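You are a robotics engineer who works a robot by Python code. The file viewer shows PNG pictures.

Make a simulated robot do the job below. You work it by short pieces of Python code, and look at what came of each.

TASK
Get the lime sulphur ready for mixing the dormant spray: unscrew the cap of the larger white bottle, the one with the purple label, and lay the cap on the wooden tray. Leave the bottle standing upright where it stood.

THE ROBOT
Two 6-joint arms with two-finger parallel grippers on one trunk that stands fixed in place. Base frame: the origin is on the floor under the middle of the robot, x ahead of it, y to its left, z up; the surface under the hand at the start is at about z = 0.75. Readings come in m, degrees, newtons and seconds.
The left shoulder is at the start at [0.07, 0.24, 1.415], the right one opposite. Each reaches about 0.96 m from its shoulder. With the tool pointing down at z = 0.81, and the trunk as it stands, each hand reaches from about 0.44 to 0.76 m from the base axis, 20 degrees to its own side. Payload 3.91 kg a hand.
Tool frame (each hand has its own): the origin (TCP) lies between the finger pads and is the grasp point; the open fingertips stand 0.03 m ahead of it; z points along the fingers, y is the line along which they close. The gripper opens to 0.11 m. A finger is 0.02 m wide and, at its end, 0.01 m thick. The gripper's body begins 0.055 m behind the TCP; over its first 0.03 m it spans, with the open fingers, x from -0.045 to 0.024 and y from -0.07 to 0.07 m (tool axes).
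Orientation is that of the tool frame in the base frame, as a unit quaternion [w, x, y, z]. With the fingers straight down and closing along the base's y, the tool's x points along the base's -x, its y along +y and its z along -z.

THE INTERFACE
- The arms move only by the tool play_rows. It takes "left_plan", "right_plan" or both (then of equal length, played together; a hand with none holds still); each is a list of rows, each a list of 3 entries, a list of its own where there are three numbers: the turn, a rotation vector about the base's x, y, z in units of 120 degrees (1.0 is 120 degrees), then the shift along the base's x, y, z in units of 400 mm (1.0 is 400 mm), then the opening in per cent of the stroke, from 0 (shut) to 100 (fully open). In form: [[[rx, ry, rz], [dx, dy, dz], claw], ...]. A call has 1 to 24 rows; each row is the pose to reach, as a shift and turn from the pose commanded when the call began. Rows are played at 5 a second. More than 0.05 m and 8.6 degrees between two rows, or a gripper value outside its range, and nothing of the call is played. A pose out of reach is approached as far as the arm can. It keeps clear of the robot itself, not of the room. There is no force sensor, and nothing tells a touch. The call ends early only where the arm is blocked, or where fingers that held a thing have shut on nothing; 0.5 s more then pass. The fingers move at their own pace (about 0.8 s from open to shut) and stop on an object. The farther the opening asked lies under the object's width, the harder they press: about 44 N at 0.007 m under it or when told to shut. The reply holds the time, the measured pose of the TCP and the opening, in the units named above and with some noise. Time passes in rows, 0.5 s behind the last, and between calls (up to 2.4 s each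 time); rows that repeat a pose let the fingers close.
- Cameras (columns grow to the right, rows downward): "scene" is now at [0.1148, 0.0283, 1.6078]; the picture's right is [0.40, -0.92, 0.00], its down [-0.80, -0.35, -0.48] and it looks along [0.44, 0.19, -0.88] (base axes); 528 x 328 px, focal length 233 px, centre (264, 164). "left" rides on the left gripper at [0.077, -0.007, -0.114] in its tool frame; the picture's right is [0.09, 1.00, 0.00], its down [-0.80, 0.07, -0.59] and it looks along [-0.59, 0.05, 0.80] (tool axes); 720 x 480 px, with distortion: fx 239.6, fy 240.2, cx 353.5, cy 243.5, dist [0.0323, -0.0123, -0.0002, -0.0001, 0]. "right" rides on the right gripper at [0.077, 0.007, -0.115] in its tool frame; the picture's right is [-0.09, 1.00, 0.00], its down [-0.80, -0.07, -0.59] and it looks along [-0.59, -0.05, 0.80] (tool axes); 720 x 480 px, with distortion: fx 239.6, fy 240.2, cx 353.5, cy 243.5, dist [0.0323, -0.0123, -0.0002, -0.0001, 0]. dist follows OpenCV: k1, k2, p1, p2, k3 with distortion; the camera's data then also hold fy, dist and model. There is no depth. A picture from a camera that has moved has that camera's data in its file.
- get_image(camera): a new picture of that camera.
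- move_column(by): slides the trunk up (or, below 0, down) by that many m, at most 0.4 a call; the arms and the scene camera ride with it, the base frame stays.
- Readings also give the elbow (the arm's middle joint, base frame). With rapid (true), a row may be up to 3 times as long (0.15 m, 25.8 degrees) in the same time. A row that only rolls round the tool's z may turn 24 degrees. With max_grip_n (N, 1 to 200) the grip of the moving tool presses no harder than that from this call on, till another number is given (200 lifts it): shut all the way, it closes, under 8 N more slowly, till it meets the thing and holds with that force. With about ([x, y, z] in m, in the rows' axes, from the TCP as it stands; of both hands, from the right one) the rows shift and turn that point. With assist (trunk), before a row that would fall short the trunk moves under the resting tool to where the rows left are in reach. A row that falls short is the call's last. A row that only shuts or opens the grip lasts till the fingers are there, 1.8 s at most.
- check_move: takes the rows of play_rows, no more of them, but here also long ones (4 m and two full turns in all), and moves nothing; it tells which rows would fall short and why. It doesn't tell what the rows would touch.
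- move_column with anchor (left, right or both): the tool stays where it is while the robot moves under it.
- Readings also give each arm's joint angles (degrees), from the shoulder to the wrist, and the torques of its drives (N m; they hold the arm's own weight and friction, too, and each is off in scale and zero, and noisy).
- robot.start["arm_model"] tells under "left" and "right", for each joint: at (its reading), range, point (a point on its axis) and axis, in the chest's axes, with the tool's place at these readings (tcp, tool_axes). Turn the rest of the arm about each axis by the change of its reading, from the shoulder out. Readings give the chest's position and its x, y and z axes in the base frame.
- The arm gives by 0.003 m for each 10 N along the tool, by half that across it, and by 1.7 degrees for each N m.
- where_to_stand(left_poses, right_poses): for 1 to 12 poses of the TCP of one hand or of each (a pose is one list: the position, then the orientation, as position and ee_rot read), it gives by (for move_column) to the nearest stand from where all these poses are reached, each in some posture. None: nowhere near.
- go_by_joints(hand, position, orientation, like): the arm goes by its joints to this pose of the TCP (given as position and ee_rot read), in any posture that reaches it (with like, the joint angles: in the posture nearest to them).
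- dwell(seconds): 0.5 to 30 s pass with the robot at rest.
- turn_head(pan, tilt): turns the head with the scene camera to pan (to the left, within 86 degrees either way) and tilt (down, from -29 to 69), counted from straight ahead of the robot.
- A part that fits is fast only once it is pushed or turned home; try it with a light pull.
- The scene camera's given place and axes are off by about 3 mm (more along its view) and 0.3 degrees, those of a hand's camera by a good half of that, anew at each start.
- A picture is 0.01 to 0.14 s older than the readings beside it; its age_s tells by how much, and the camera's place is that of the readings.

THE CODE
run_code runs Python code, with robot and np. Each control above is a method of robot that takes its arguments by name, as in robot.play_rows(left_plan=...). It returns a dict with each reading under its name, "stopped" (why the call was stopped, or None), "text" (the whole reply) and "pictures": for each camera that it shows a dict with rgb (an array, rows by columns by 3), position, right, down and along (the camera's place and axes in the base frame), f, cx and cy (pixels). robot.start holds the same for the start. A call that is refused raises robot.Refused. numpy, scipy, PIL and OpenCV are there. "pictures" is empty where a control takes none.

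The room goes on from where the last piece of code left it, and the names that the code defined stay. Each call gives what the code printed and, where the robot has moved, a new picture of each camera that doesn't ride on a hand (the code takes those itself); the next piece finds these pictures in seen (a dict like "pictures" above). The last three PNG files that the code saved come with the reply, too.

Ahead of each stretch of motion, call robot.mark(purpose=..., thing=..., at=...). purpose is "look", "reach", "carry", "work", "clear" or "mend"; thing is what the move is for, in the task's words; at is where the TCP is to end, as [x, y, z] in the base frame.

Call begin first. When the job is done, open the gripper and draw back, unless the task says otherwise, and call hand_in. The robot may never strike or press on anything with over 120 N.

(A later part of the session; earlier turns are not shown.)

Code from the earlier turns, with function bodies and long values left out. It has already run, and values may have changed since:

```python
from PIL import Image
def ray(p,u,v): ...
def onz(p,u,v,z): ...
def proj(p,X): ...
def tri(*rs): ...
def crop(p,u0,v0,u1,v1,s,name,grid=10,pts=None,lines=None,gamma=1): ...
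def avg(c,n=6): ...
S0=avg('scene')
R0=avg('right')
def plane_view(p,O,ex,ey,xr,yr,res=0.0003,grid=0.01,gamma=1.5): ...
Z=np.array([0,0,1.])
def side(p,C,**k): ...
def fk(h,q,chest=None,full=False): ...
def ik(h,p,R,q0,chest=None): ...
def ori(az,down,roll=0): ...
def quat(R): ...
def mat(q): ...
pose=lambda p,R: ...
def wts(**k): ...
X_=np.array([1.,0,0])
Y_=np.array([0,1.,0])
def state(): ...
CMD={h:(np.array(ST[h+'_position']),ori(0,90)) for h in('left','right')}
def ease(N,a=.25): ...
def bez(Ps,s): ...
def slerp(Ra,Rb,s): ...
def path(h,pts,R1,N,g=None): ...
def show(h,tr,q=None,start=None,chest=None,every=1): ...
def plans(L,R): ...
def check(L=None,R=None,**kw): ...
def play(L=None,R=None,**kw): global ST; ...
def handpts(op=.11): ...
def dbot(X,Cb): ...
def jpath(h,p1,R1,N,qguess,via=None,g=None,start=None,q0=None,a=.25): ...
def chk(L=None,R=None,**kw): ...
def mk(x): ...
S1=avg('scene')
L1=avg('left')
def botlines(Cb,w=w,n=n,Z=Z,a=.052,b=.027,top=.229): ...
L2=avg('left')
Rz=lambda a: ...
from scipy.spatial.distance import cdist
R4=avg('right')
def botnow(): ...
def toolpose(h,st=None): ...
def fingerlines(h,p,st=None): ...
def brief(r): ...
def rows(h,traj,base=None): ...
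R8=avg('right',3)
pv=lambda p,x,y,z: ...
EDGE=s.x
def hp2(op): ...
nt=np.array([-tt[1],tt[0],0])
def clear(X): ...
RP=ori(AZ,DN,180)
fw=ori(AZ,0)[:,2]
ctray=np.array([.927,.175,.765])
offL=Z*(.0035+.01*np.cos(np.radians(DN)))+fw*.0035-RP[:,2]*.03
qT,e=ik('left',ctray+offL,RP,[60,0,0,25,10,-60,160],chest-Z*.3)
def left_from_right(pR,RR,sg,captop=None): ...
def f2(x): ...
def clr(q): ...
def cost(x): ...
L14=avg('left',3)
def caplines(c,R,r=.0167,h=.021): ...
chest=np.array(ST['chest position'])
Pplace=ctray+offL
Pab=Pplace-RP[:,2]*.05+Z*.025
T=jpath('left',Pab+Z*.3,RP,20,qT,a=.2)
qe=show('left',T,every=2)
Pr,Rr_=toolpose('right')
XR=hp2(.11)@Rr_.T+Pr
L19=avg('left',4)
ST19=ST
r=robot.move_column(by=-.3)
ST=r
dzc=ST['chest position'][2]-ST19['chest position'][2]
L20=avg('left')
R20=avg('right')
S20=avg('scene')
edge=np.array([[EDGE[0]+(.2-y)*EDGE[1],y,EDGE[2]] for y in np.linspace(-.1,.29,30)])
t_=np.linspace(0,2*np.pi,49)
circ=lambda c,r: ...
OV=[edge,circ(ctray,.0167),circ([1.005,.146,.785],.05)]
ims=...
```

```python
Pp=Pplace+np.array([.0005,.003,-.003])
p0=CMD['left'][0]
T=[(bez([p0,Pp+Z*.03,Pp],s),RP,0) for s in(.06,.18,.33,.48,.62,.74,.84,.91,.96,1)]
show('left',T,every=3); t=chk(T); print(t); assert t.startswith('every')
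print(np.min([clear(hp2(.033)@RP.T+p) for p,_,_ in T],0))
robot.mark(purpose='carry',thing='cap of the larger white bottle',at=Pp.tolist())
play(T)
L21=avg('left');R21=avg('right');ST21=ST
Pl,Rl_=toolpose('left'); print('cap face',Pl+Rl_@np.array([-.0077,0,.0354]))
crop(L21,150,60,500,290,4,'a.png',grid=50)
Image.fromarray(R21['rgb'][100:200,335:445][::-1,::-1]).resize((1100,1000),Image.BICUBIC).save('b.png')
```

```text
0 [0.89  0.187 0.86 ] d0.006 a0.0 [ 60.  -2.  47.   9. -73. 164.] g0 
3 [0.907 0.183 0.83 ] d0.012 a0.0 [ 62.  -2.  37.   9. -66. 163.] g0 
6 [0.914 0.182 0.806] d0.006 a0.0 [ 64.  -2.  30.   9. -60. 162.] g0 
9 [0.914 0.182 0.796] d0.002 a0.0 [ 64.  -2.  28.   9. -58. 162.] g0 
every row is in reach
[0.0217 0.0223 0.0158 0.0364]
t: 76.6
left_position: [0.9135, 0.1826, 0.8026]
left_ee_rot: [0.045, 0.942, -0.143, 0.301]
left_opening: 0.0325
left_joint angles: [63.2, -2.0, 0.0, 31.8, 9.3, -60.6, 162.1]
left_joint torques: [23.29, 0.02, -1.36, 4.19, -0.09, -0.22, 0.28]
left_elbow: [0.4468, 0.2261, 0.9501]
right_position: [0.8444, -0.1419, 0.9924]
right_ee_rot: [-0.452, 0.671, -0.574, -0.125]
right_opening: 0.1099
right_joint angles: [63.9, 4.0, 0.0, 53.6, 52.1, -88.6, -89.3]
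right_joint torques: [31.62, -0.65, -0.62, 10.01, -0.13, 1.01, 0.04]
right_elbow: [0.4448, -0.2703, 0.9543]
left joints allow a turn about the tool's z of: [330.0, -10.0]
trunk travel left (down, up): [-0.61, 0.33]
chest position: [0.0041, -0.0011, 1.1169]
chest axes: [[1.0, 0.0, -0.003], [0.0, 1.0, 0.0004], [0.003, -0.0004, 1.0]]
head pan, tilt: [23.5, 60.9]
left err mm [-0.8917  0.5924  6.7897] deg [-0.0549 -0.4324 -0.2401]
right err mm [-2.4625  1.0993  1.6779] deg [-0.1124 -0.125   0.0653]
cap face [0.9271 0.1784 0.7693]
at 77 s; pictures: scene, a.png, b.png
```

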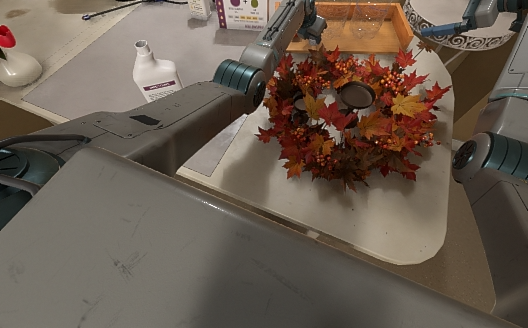

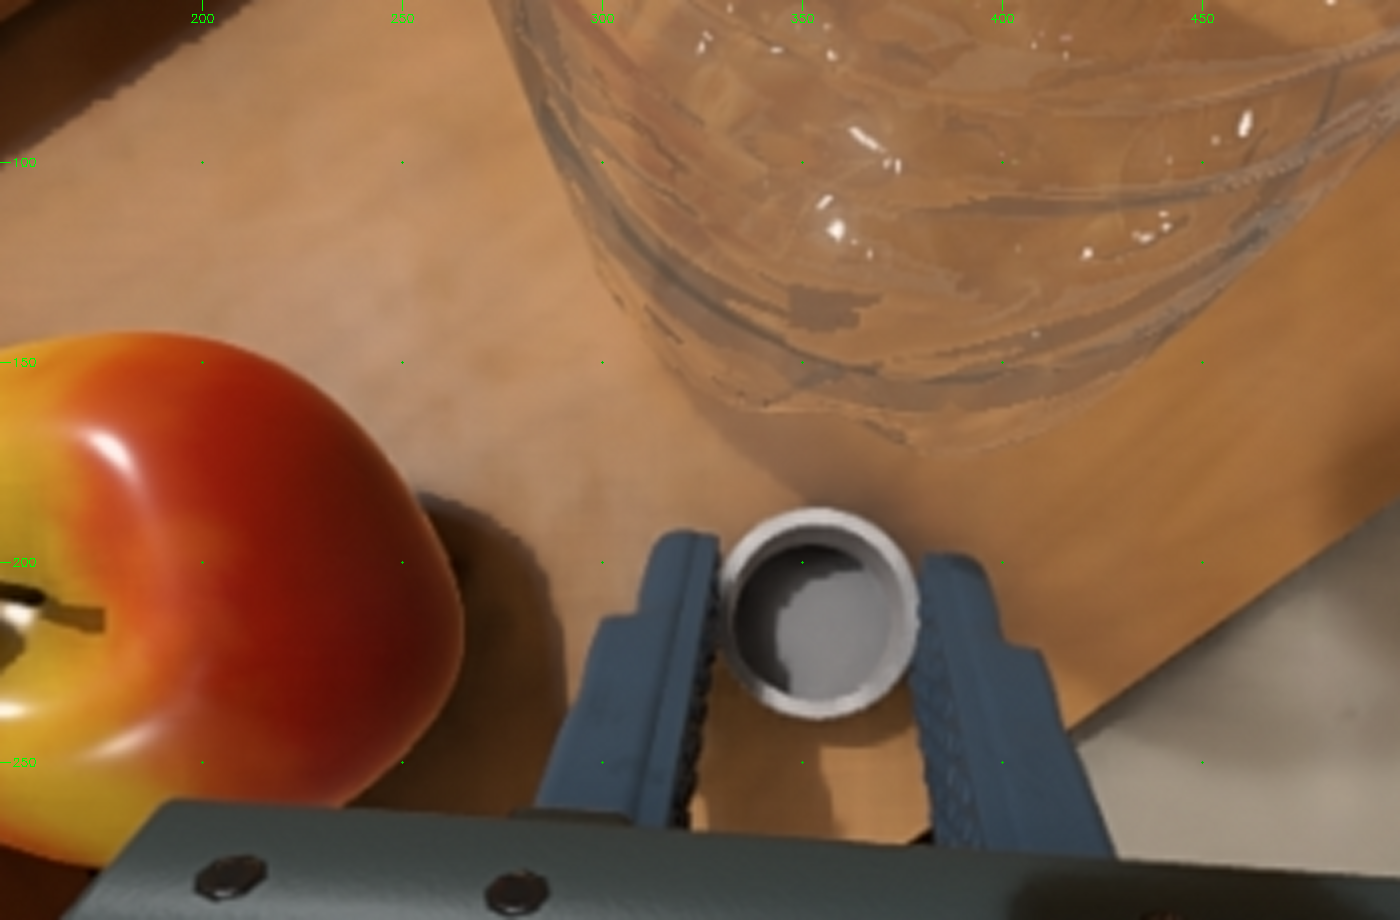

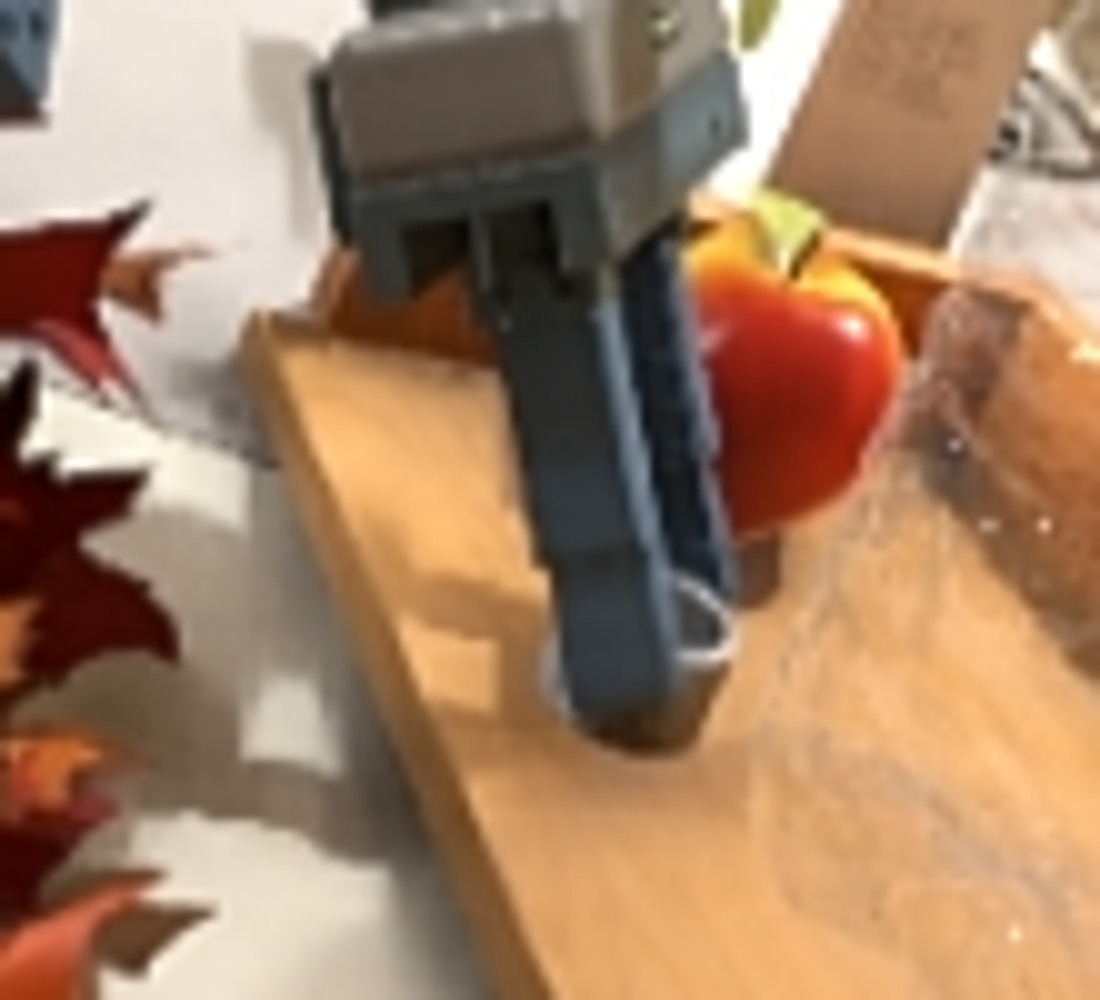

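```python
Pq=Pp+Z*.0038; Pout=Pab+Z*.01
T=[(Pq,RP,0),(Pq,RP,44)]+[(bez([Pq,Pq+Z*.035-fw*.006,Pout],s),RP,44) for s in ease(7)]
t=chk(T); print(t,np.min([clear(hp2(.049)@RP.T+p) for p,_,_ in T],0)); assert t.startswith('every')
robot.mark(purpose='clear',thing='cap of the larger white bottle',at=Pout.tolist())
play(T)
L22=avg('left');R22=avg('right')
crop(L22,0,0,720,480,2,'a.png',grid=50,lines=[proj(L22,l) for l in (OV[0],OV[2])])
Image.fromarray(R22['rgb'][100:200,335:445][::-1,::-1]).resize((1100,1000),Image.BICUBIC).save('b.png')
```

```text
every row is in reach [0.0139 0.0237 0.0178 0.0382]
t: 79.3
left_position: [0.8854, 0.1877, 0.8756]
left_ee_rot: [0.043, 0.943, -0.143, 0.296]
left_opening: 0.0479
left_joint angles: [59.7, -1.8, 0.0, 51.1, 8.1, -76.9, 164.6]
left_joint torques: [29.17, -1.49, -1.34, 7.88, -0.01, 0.47, 0.31]
left_elbow: [0.4347, 0.2254, 0.928]
right_position: [0.8457, -0.1426, 0.9917]
right_ee_rot: [-0.452, 0.67, -0.575, -0.125]
right_opening: 0.1099
right_joint angles: [63.8, 4.0, 0.0, 53.7, 52.1, -88.7, -89.2]
right_joint torques: [31.08, 0.03, -0.54, 10.25, -0.21, 1.05, 0.17]
right_elbow: [0.4448, -0.2703, 0.9543]
left joints allow a turn about the tool's z of: [330.0, 0.0]
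trunk travel left (down, up): [-0.61, 0.33]
chest position: [0.0062, 0.001, 1.1153]
chest axes: [[1.0, 0.0, -0.0046], [0.0, 1.0, 0.0001], [0.0046, -0.0001, 1.0]]
head pan, tilt: [23.5, 60.9]
left err mm [-1.066   0.3075  0.8321] deg [ 0.2472  0.1097 -0.1814]
right err mm [-1.1625  0.3993  0.9779] deg [-0.075  -0.0588 -0.0775]
at 79 s; pictures: scene, a.png, b.png
```

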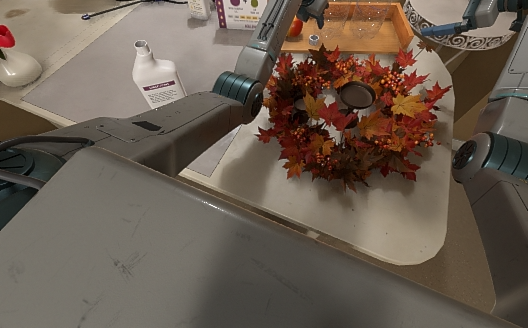

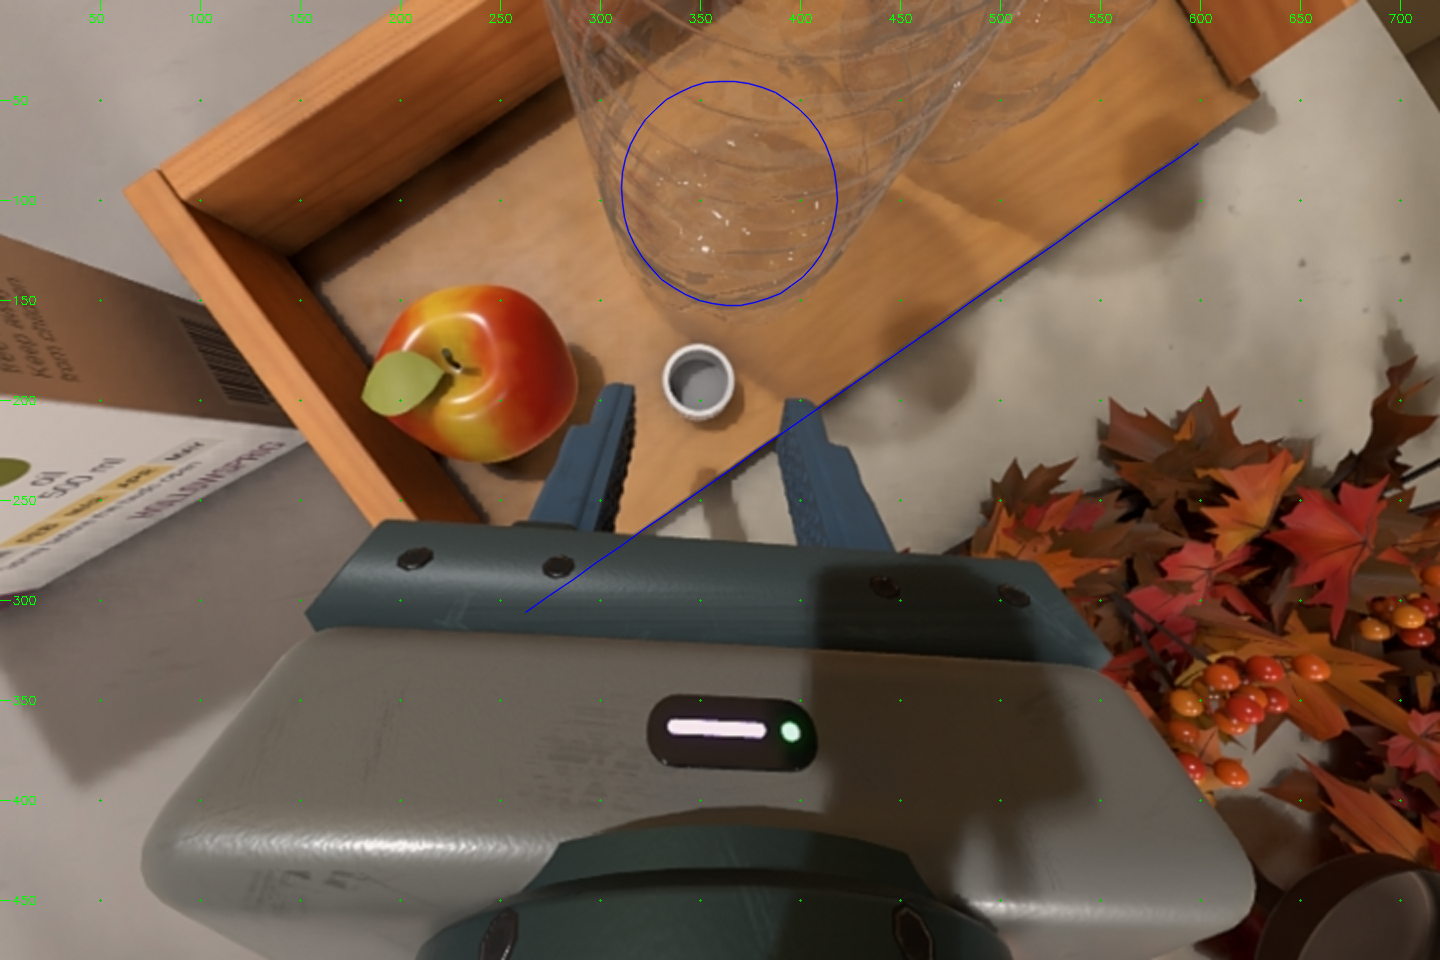

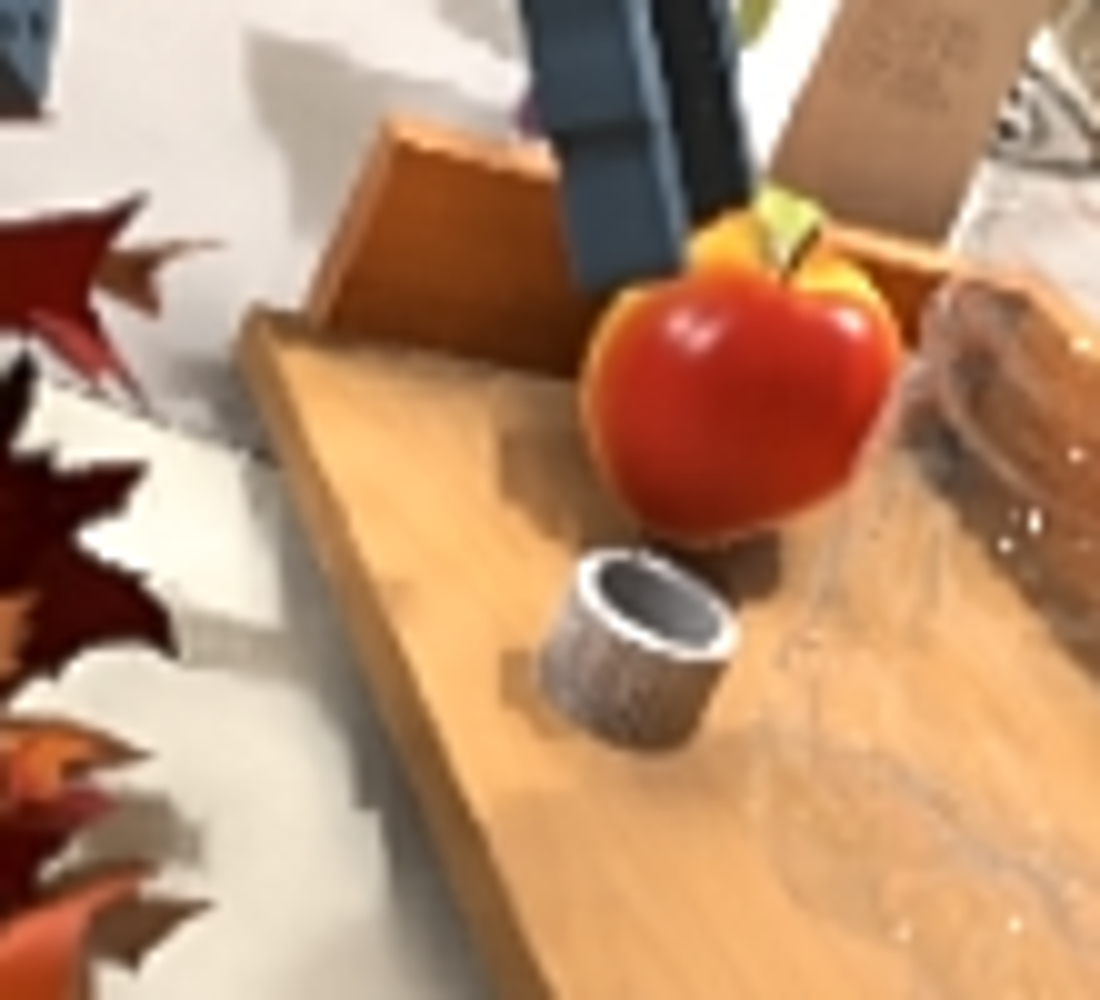

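```python
Pend=Pout+Z*.045-fw*.015
robot.mark(purpose='clear',thing='cap of the larger white bottle',at=(Pend+Z*.3).tolist())
T=path('left',[Pend],RP,4,g=100)
t=chk(T); cl=np.min([clear(hp2(g*.0011)@RP.T+p) for p,_,g in T]); print(t,cl); assert t.startswith('every') and cl>.02
play(T)
ST=robot.move_column(by=.3); print(ST['text'])
S23=avg('scene');L23=avg('left')
Image.fromarray(np.vstack([S0['rgb'][:240],S23['rgb'][:240]])).resize((1320,1200),Image.LANCZOS).save('a.png')
crop(L23,0,0,720,480,2,'b.png',grid=0)
Image.fromarray(np.hstack([S1['rgb'][110:180,160:225],S23['rgb'][110:180,160:225]])).resize((1300,700),Image.BICUBIC).save('c.png')
```

```text
every row is in reach 0.04519716441760746
t: 81.0
left_position: [0.8715, 0.1911, 0.92]
left_ee_rot: [0.045, 0.943, -0.142, 0.296]
left_opening: 0.1099
left_joint angles: [60.1, -1.5, 0.0, 57.9, 8.6, -84.0, 165.5]
left_joint torques: [29.05, -0.25, -1.46, 7.82, 0.09, 0.48, 0.27]
left_elbow: [0.4348, 0.2292, 0.9306]
right_position: [0.8456, -0.1426, 0.9917]
right_ee_rot: [-0.452, 0.671, -0.574, -0.126]
right_opening: 0.1099
right_joint angles: [63.8, 4.0, 0.0, 53.7, 52.1, -88.7, -89.2]
right_joint torques: [30.44, -0.39, -0.25, 10.19, -0.11, 1.01, 0.25]
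right_elbow: [0.4448, -0.2703, 0.9543]
left joints allow a turn about the tool's z of: [330.0, 0.0]
trunk travel left (down, up): [-0.61, 0.33]
chest position: [0.0061, 0.001, 1.1153]
chest axes: [[1.0, 0.0, -0.0045], [0.0, 1.0, 0.0002], [0.0045, -0.0002, 1.0]]
head pan, tilt: [23.5, 60.9]
left err mm [-0.6214 -0.6781  0.2321] deg [-0.0032  0.1472 -0.1415]
right err mm [-1.2625  0.3993  0.9779] deg [-0.0465 -0.0482  0.1171]
t: 85.4
left_position: [0.8714, 0.1907, 1.2196]
left_ee_rot: [0.046, 0.943, -0.143, 0.296]
left_opening: 0.1099
left_joint angles: [60.0, -1.4, 0.0, 58.2, 8.6, -84.2, 165.5]
left_joint torques: [28.11, -0.28, -1.4, 7.56, -0.01, 0.53, 0.34]
left_elbow: [0.4358, 0.2287, 1.226]
right_position: [0.8455, -0.1426, 1.2934]
right_ee_rot: [-0.452, 0.67, -0.575, -0.125]
right_opening: 0.1099
right_joint angles: [63.7, 4.1, 0.0, 54.1, 52.1, -88.9, -89.0]
right_joint torques: [30.66, -0.63, -0.8, 10.79, -0.17, 0.93, 0.14]
right_elbow: [0.4451, -0.2674, 1.2517]
trunk travel left (down, up): [-0.91, 0.03]
chest position: [0.0069, -0.0006, 1.4141]
chest axes: [[1.0, 0.0, -0.005], [0.0, 1.0, 0.0001], [0.005, -0.0001, 1.0]]
head pan, tilt: [23.5, 60.9]
at 85 s; pictures: scene, a.png, b.png, c.png
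```

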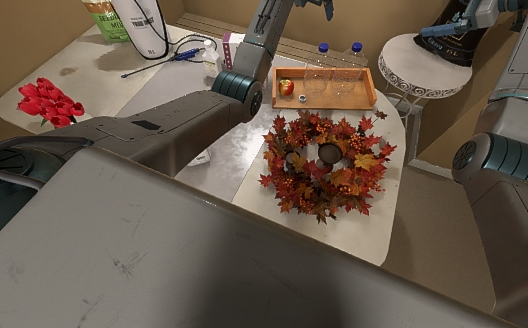

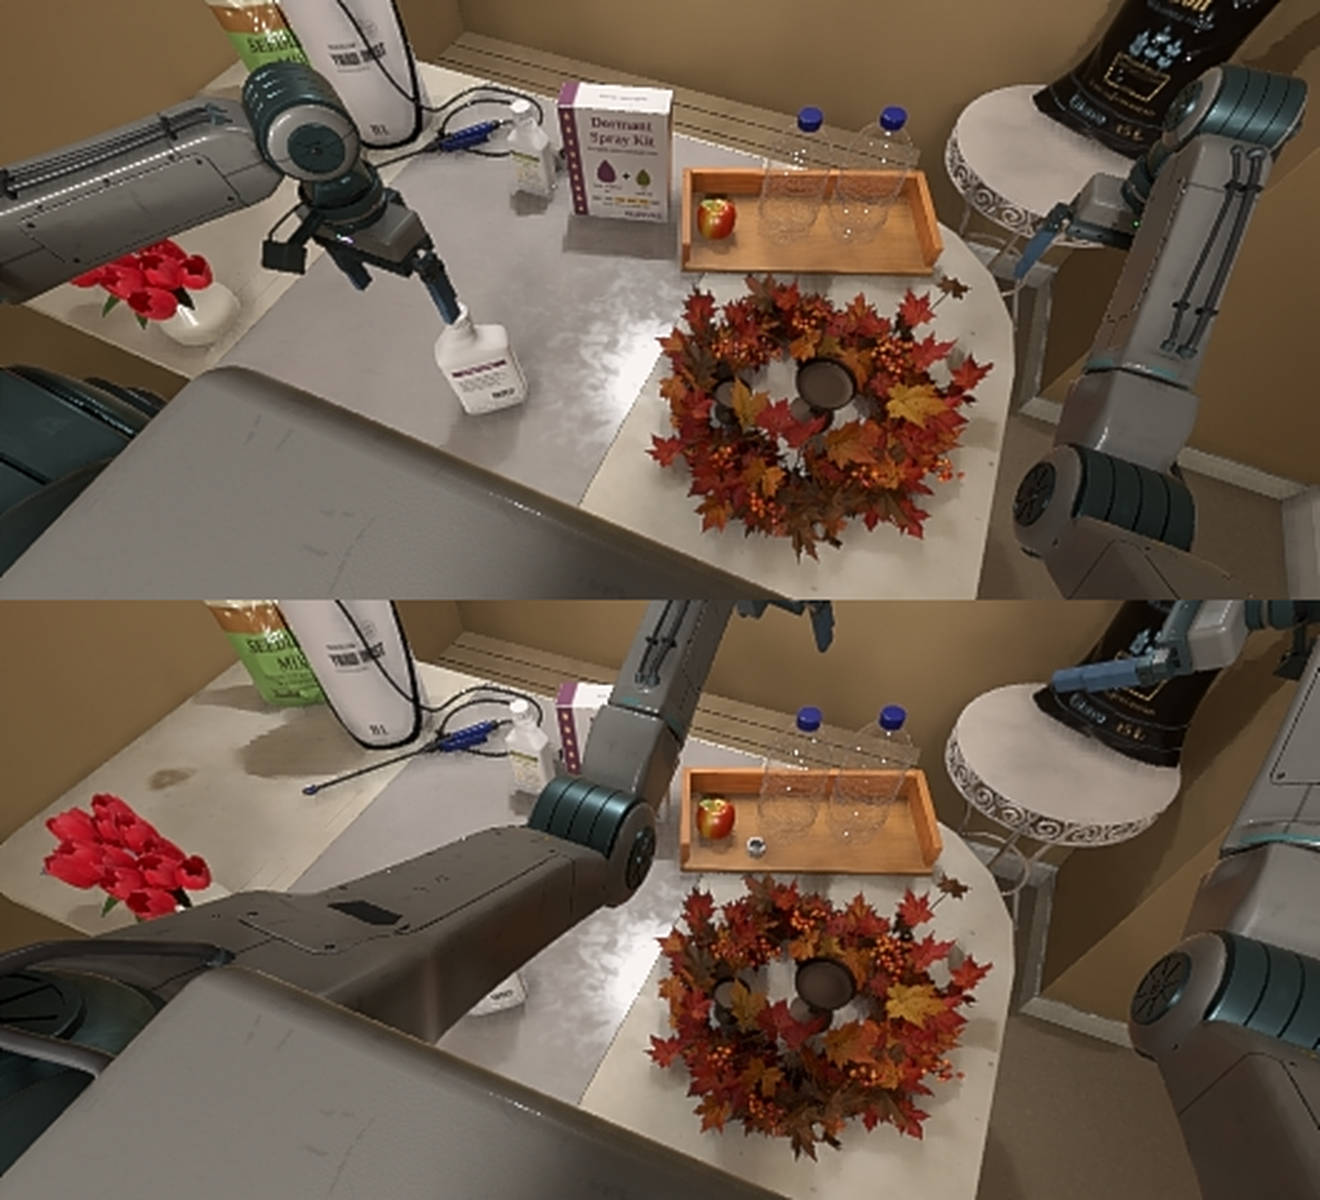

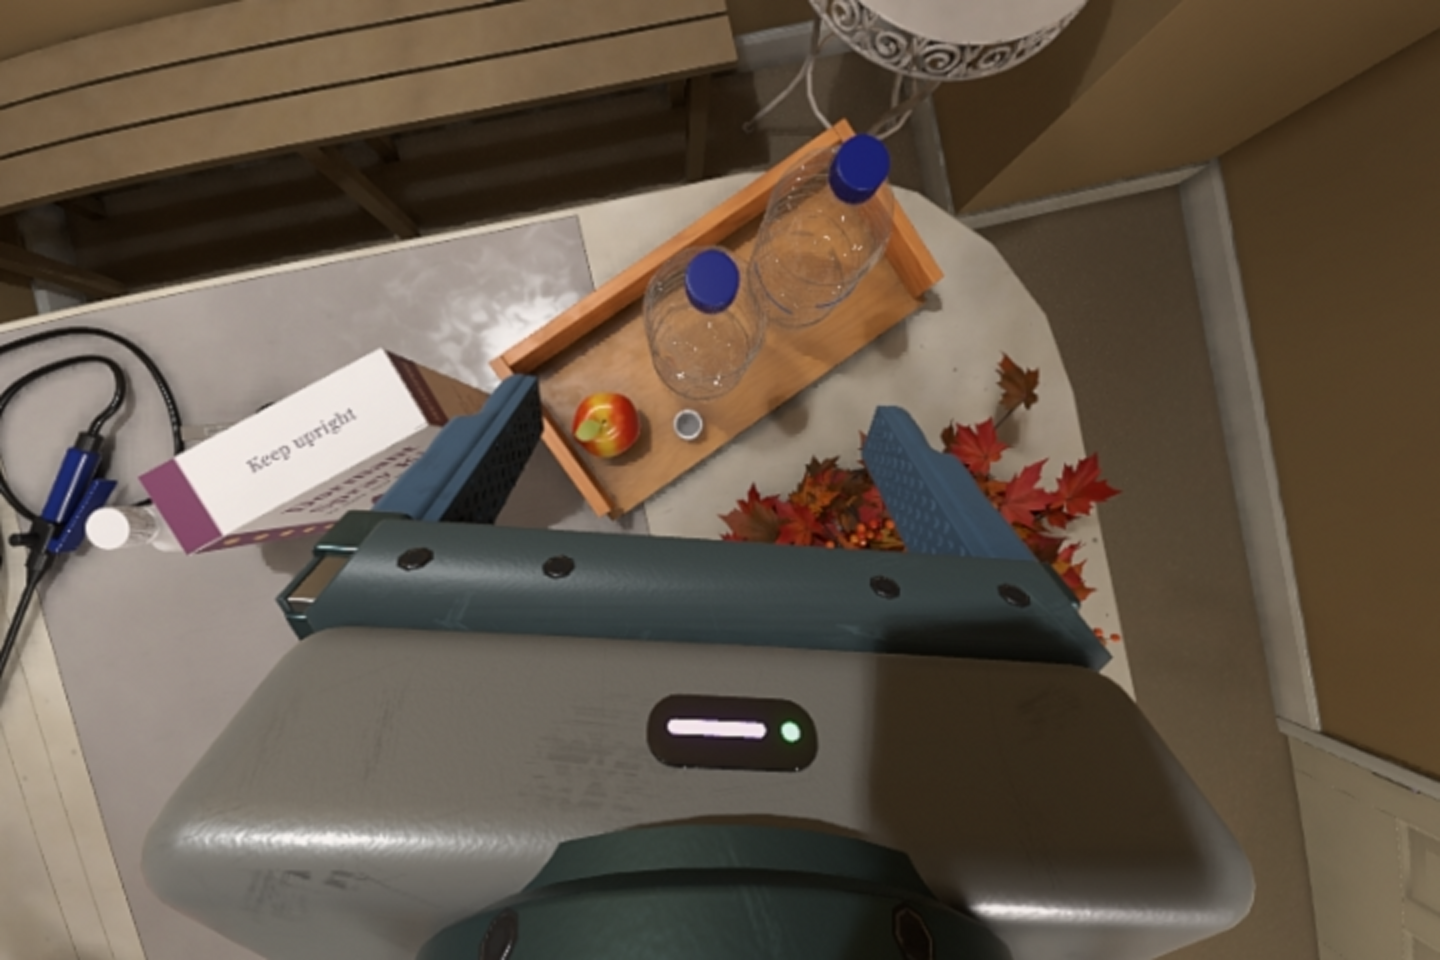

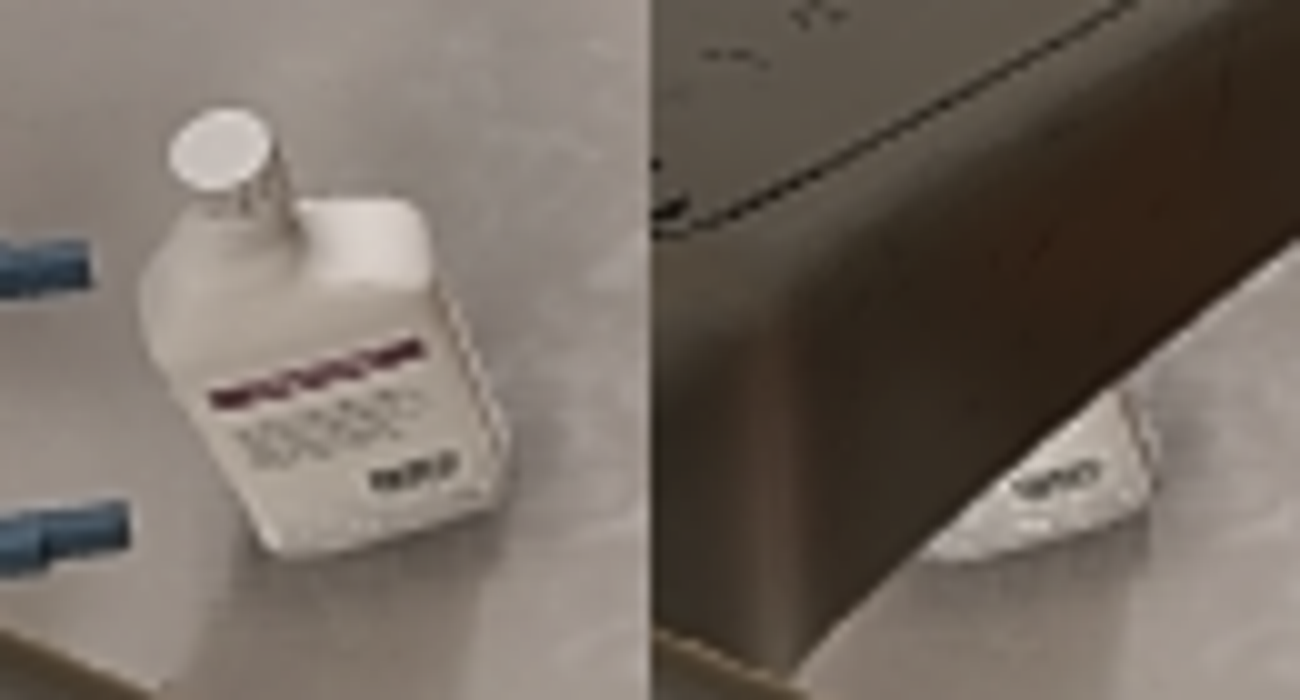

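Request:
hand_in()

```text
Handed in.
```

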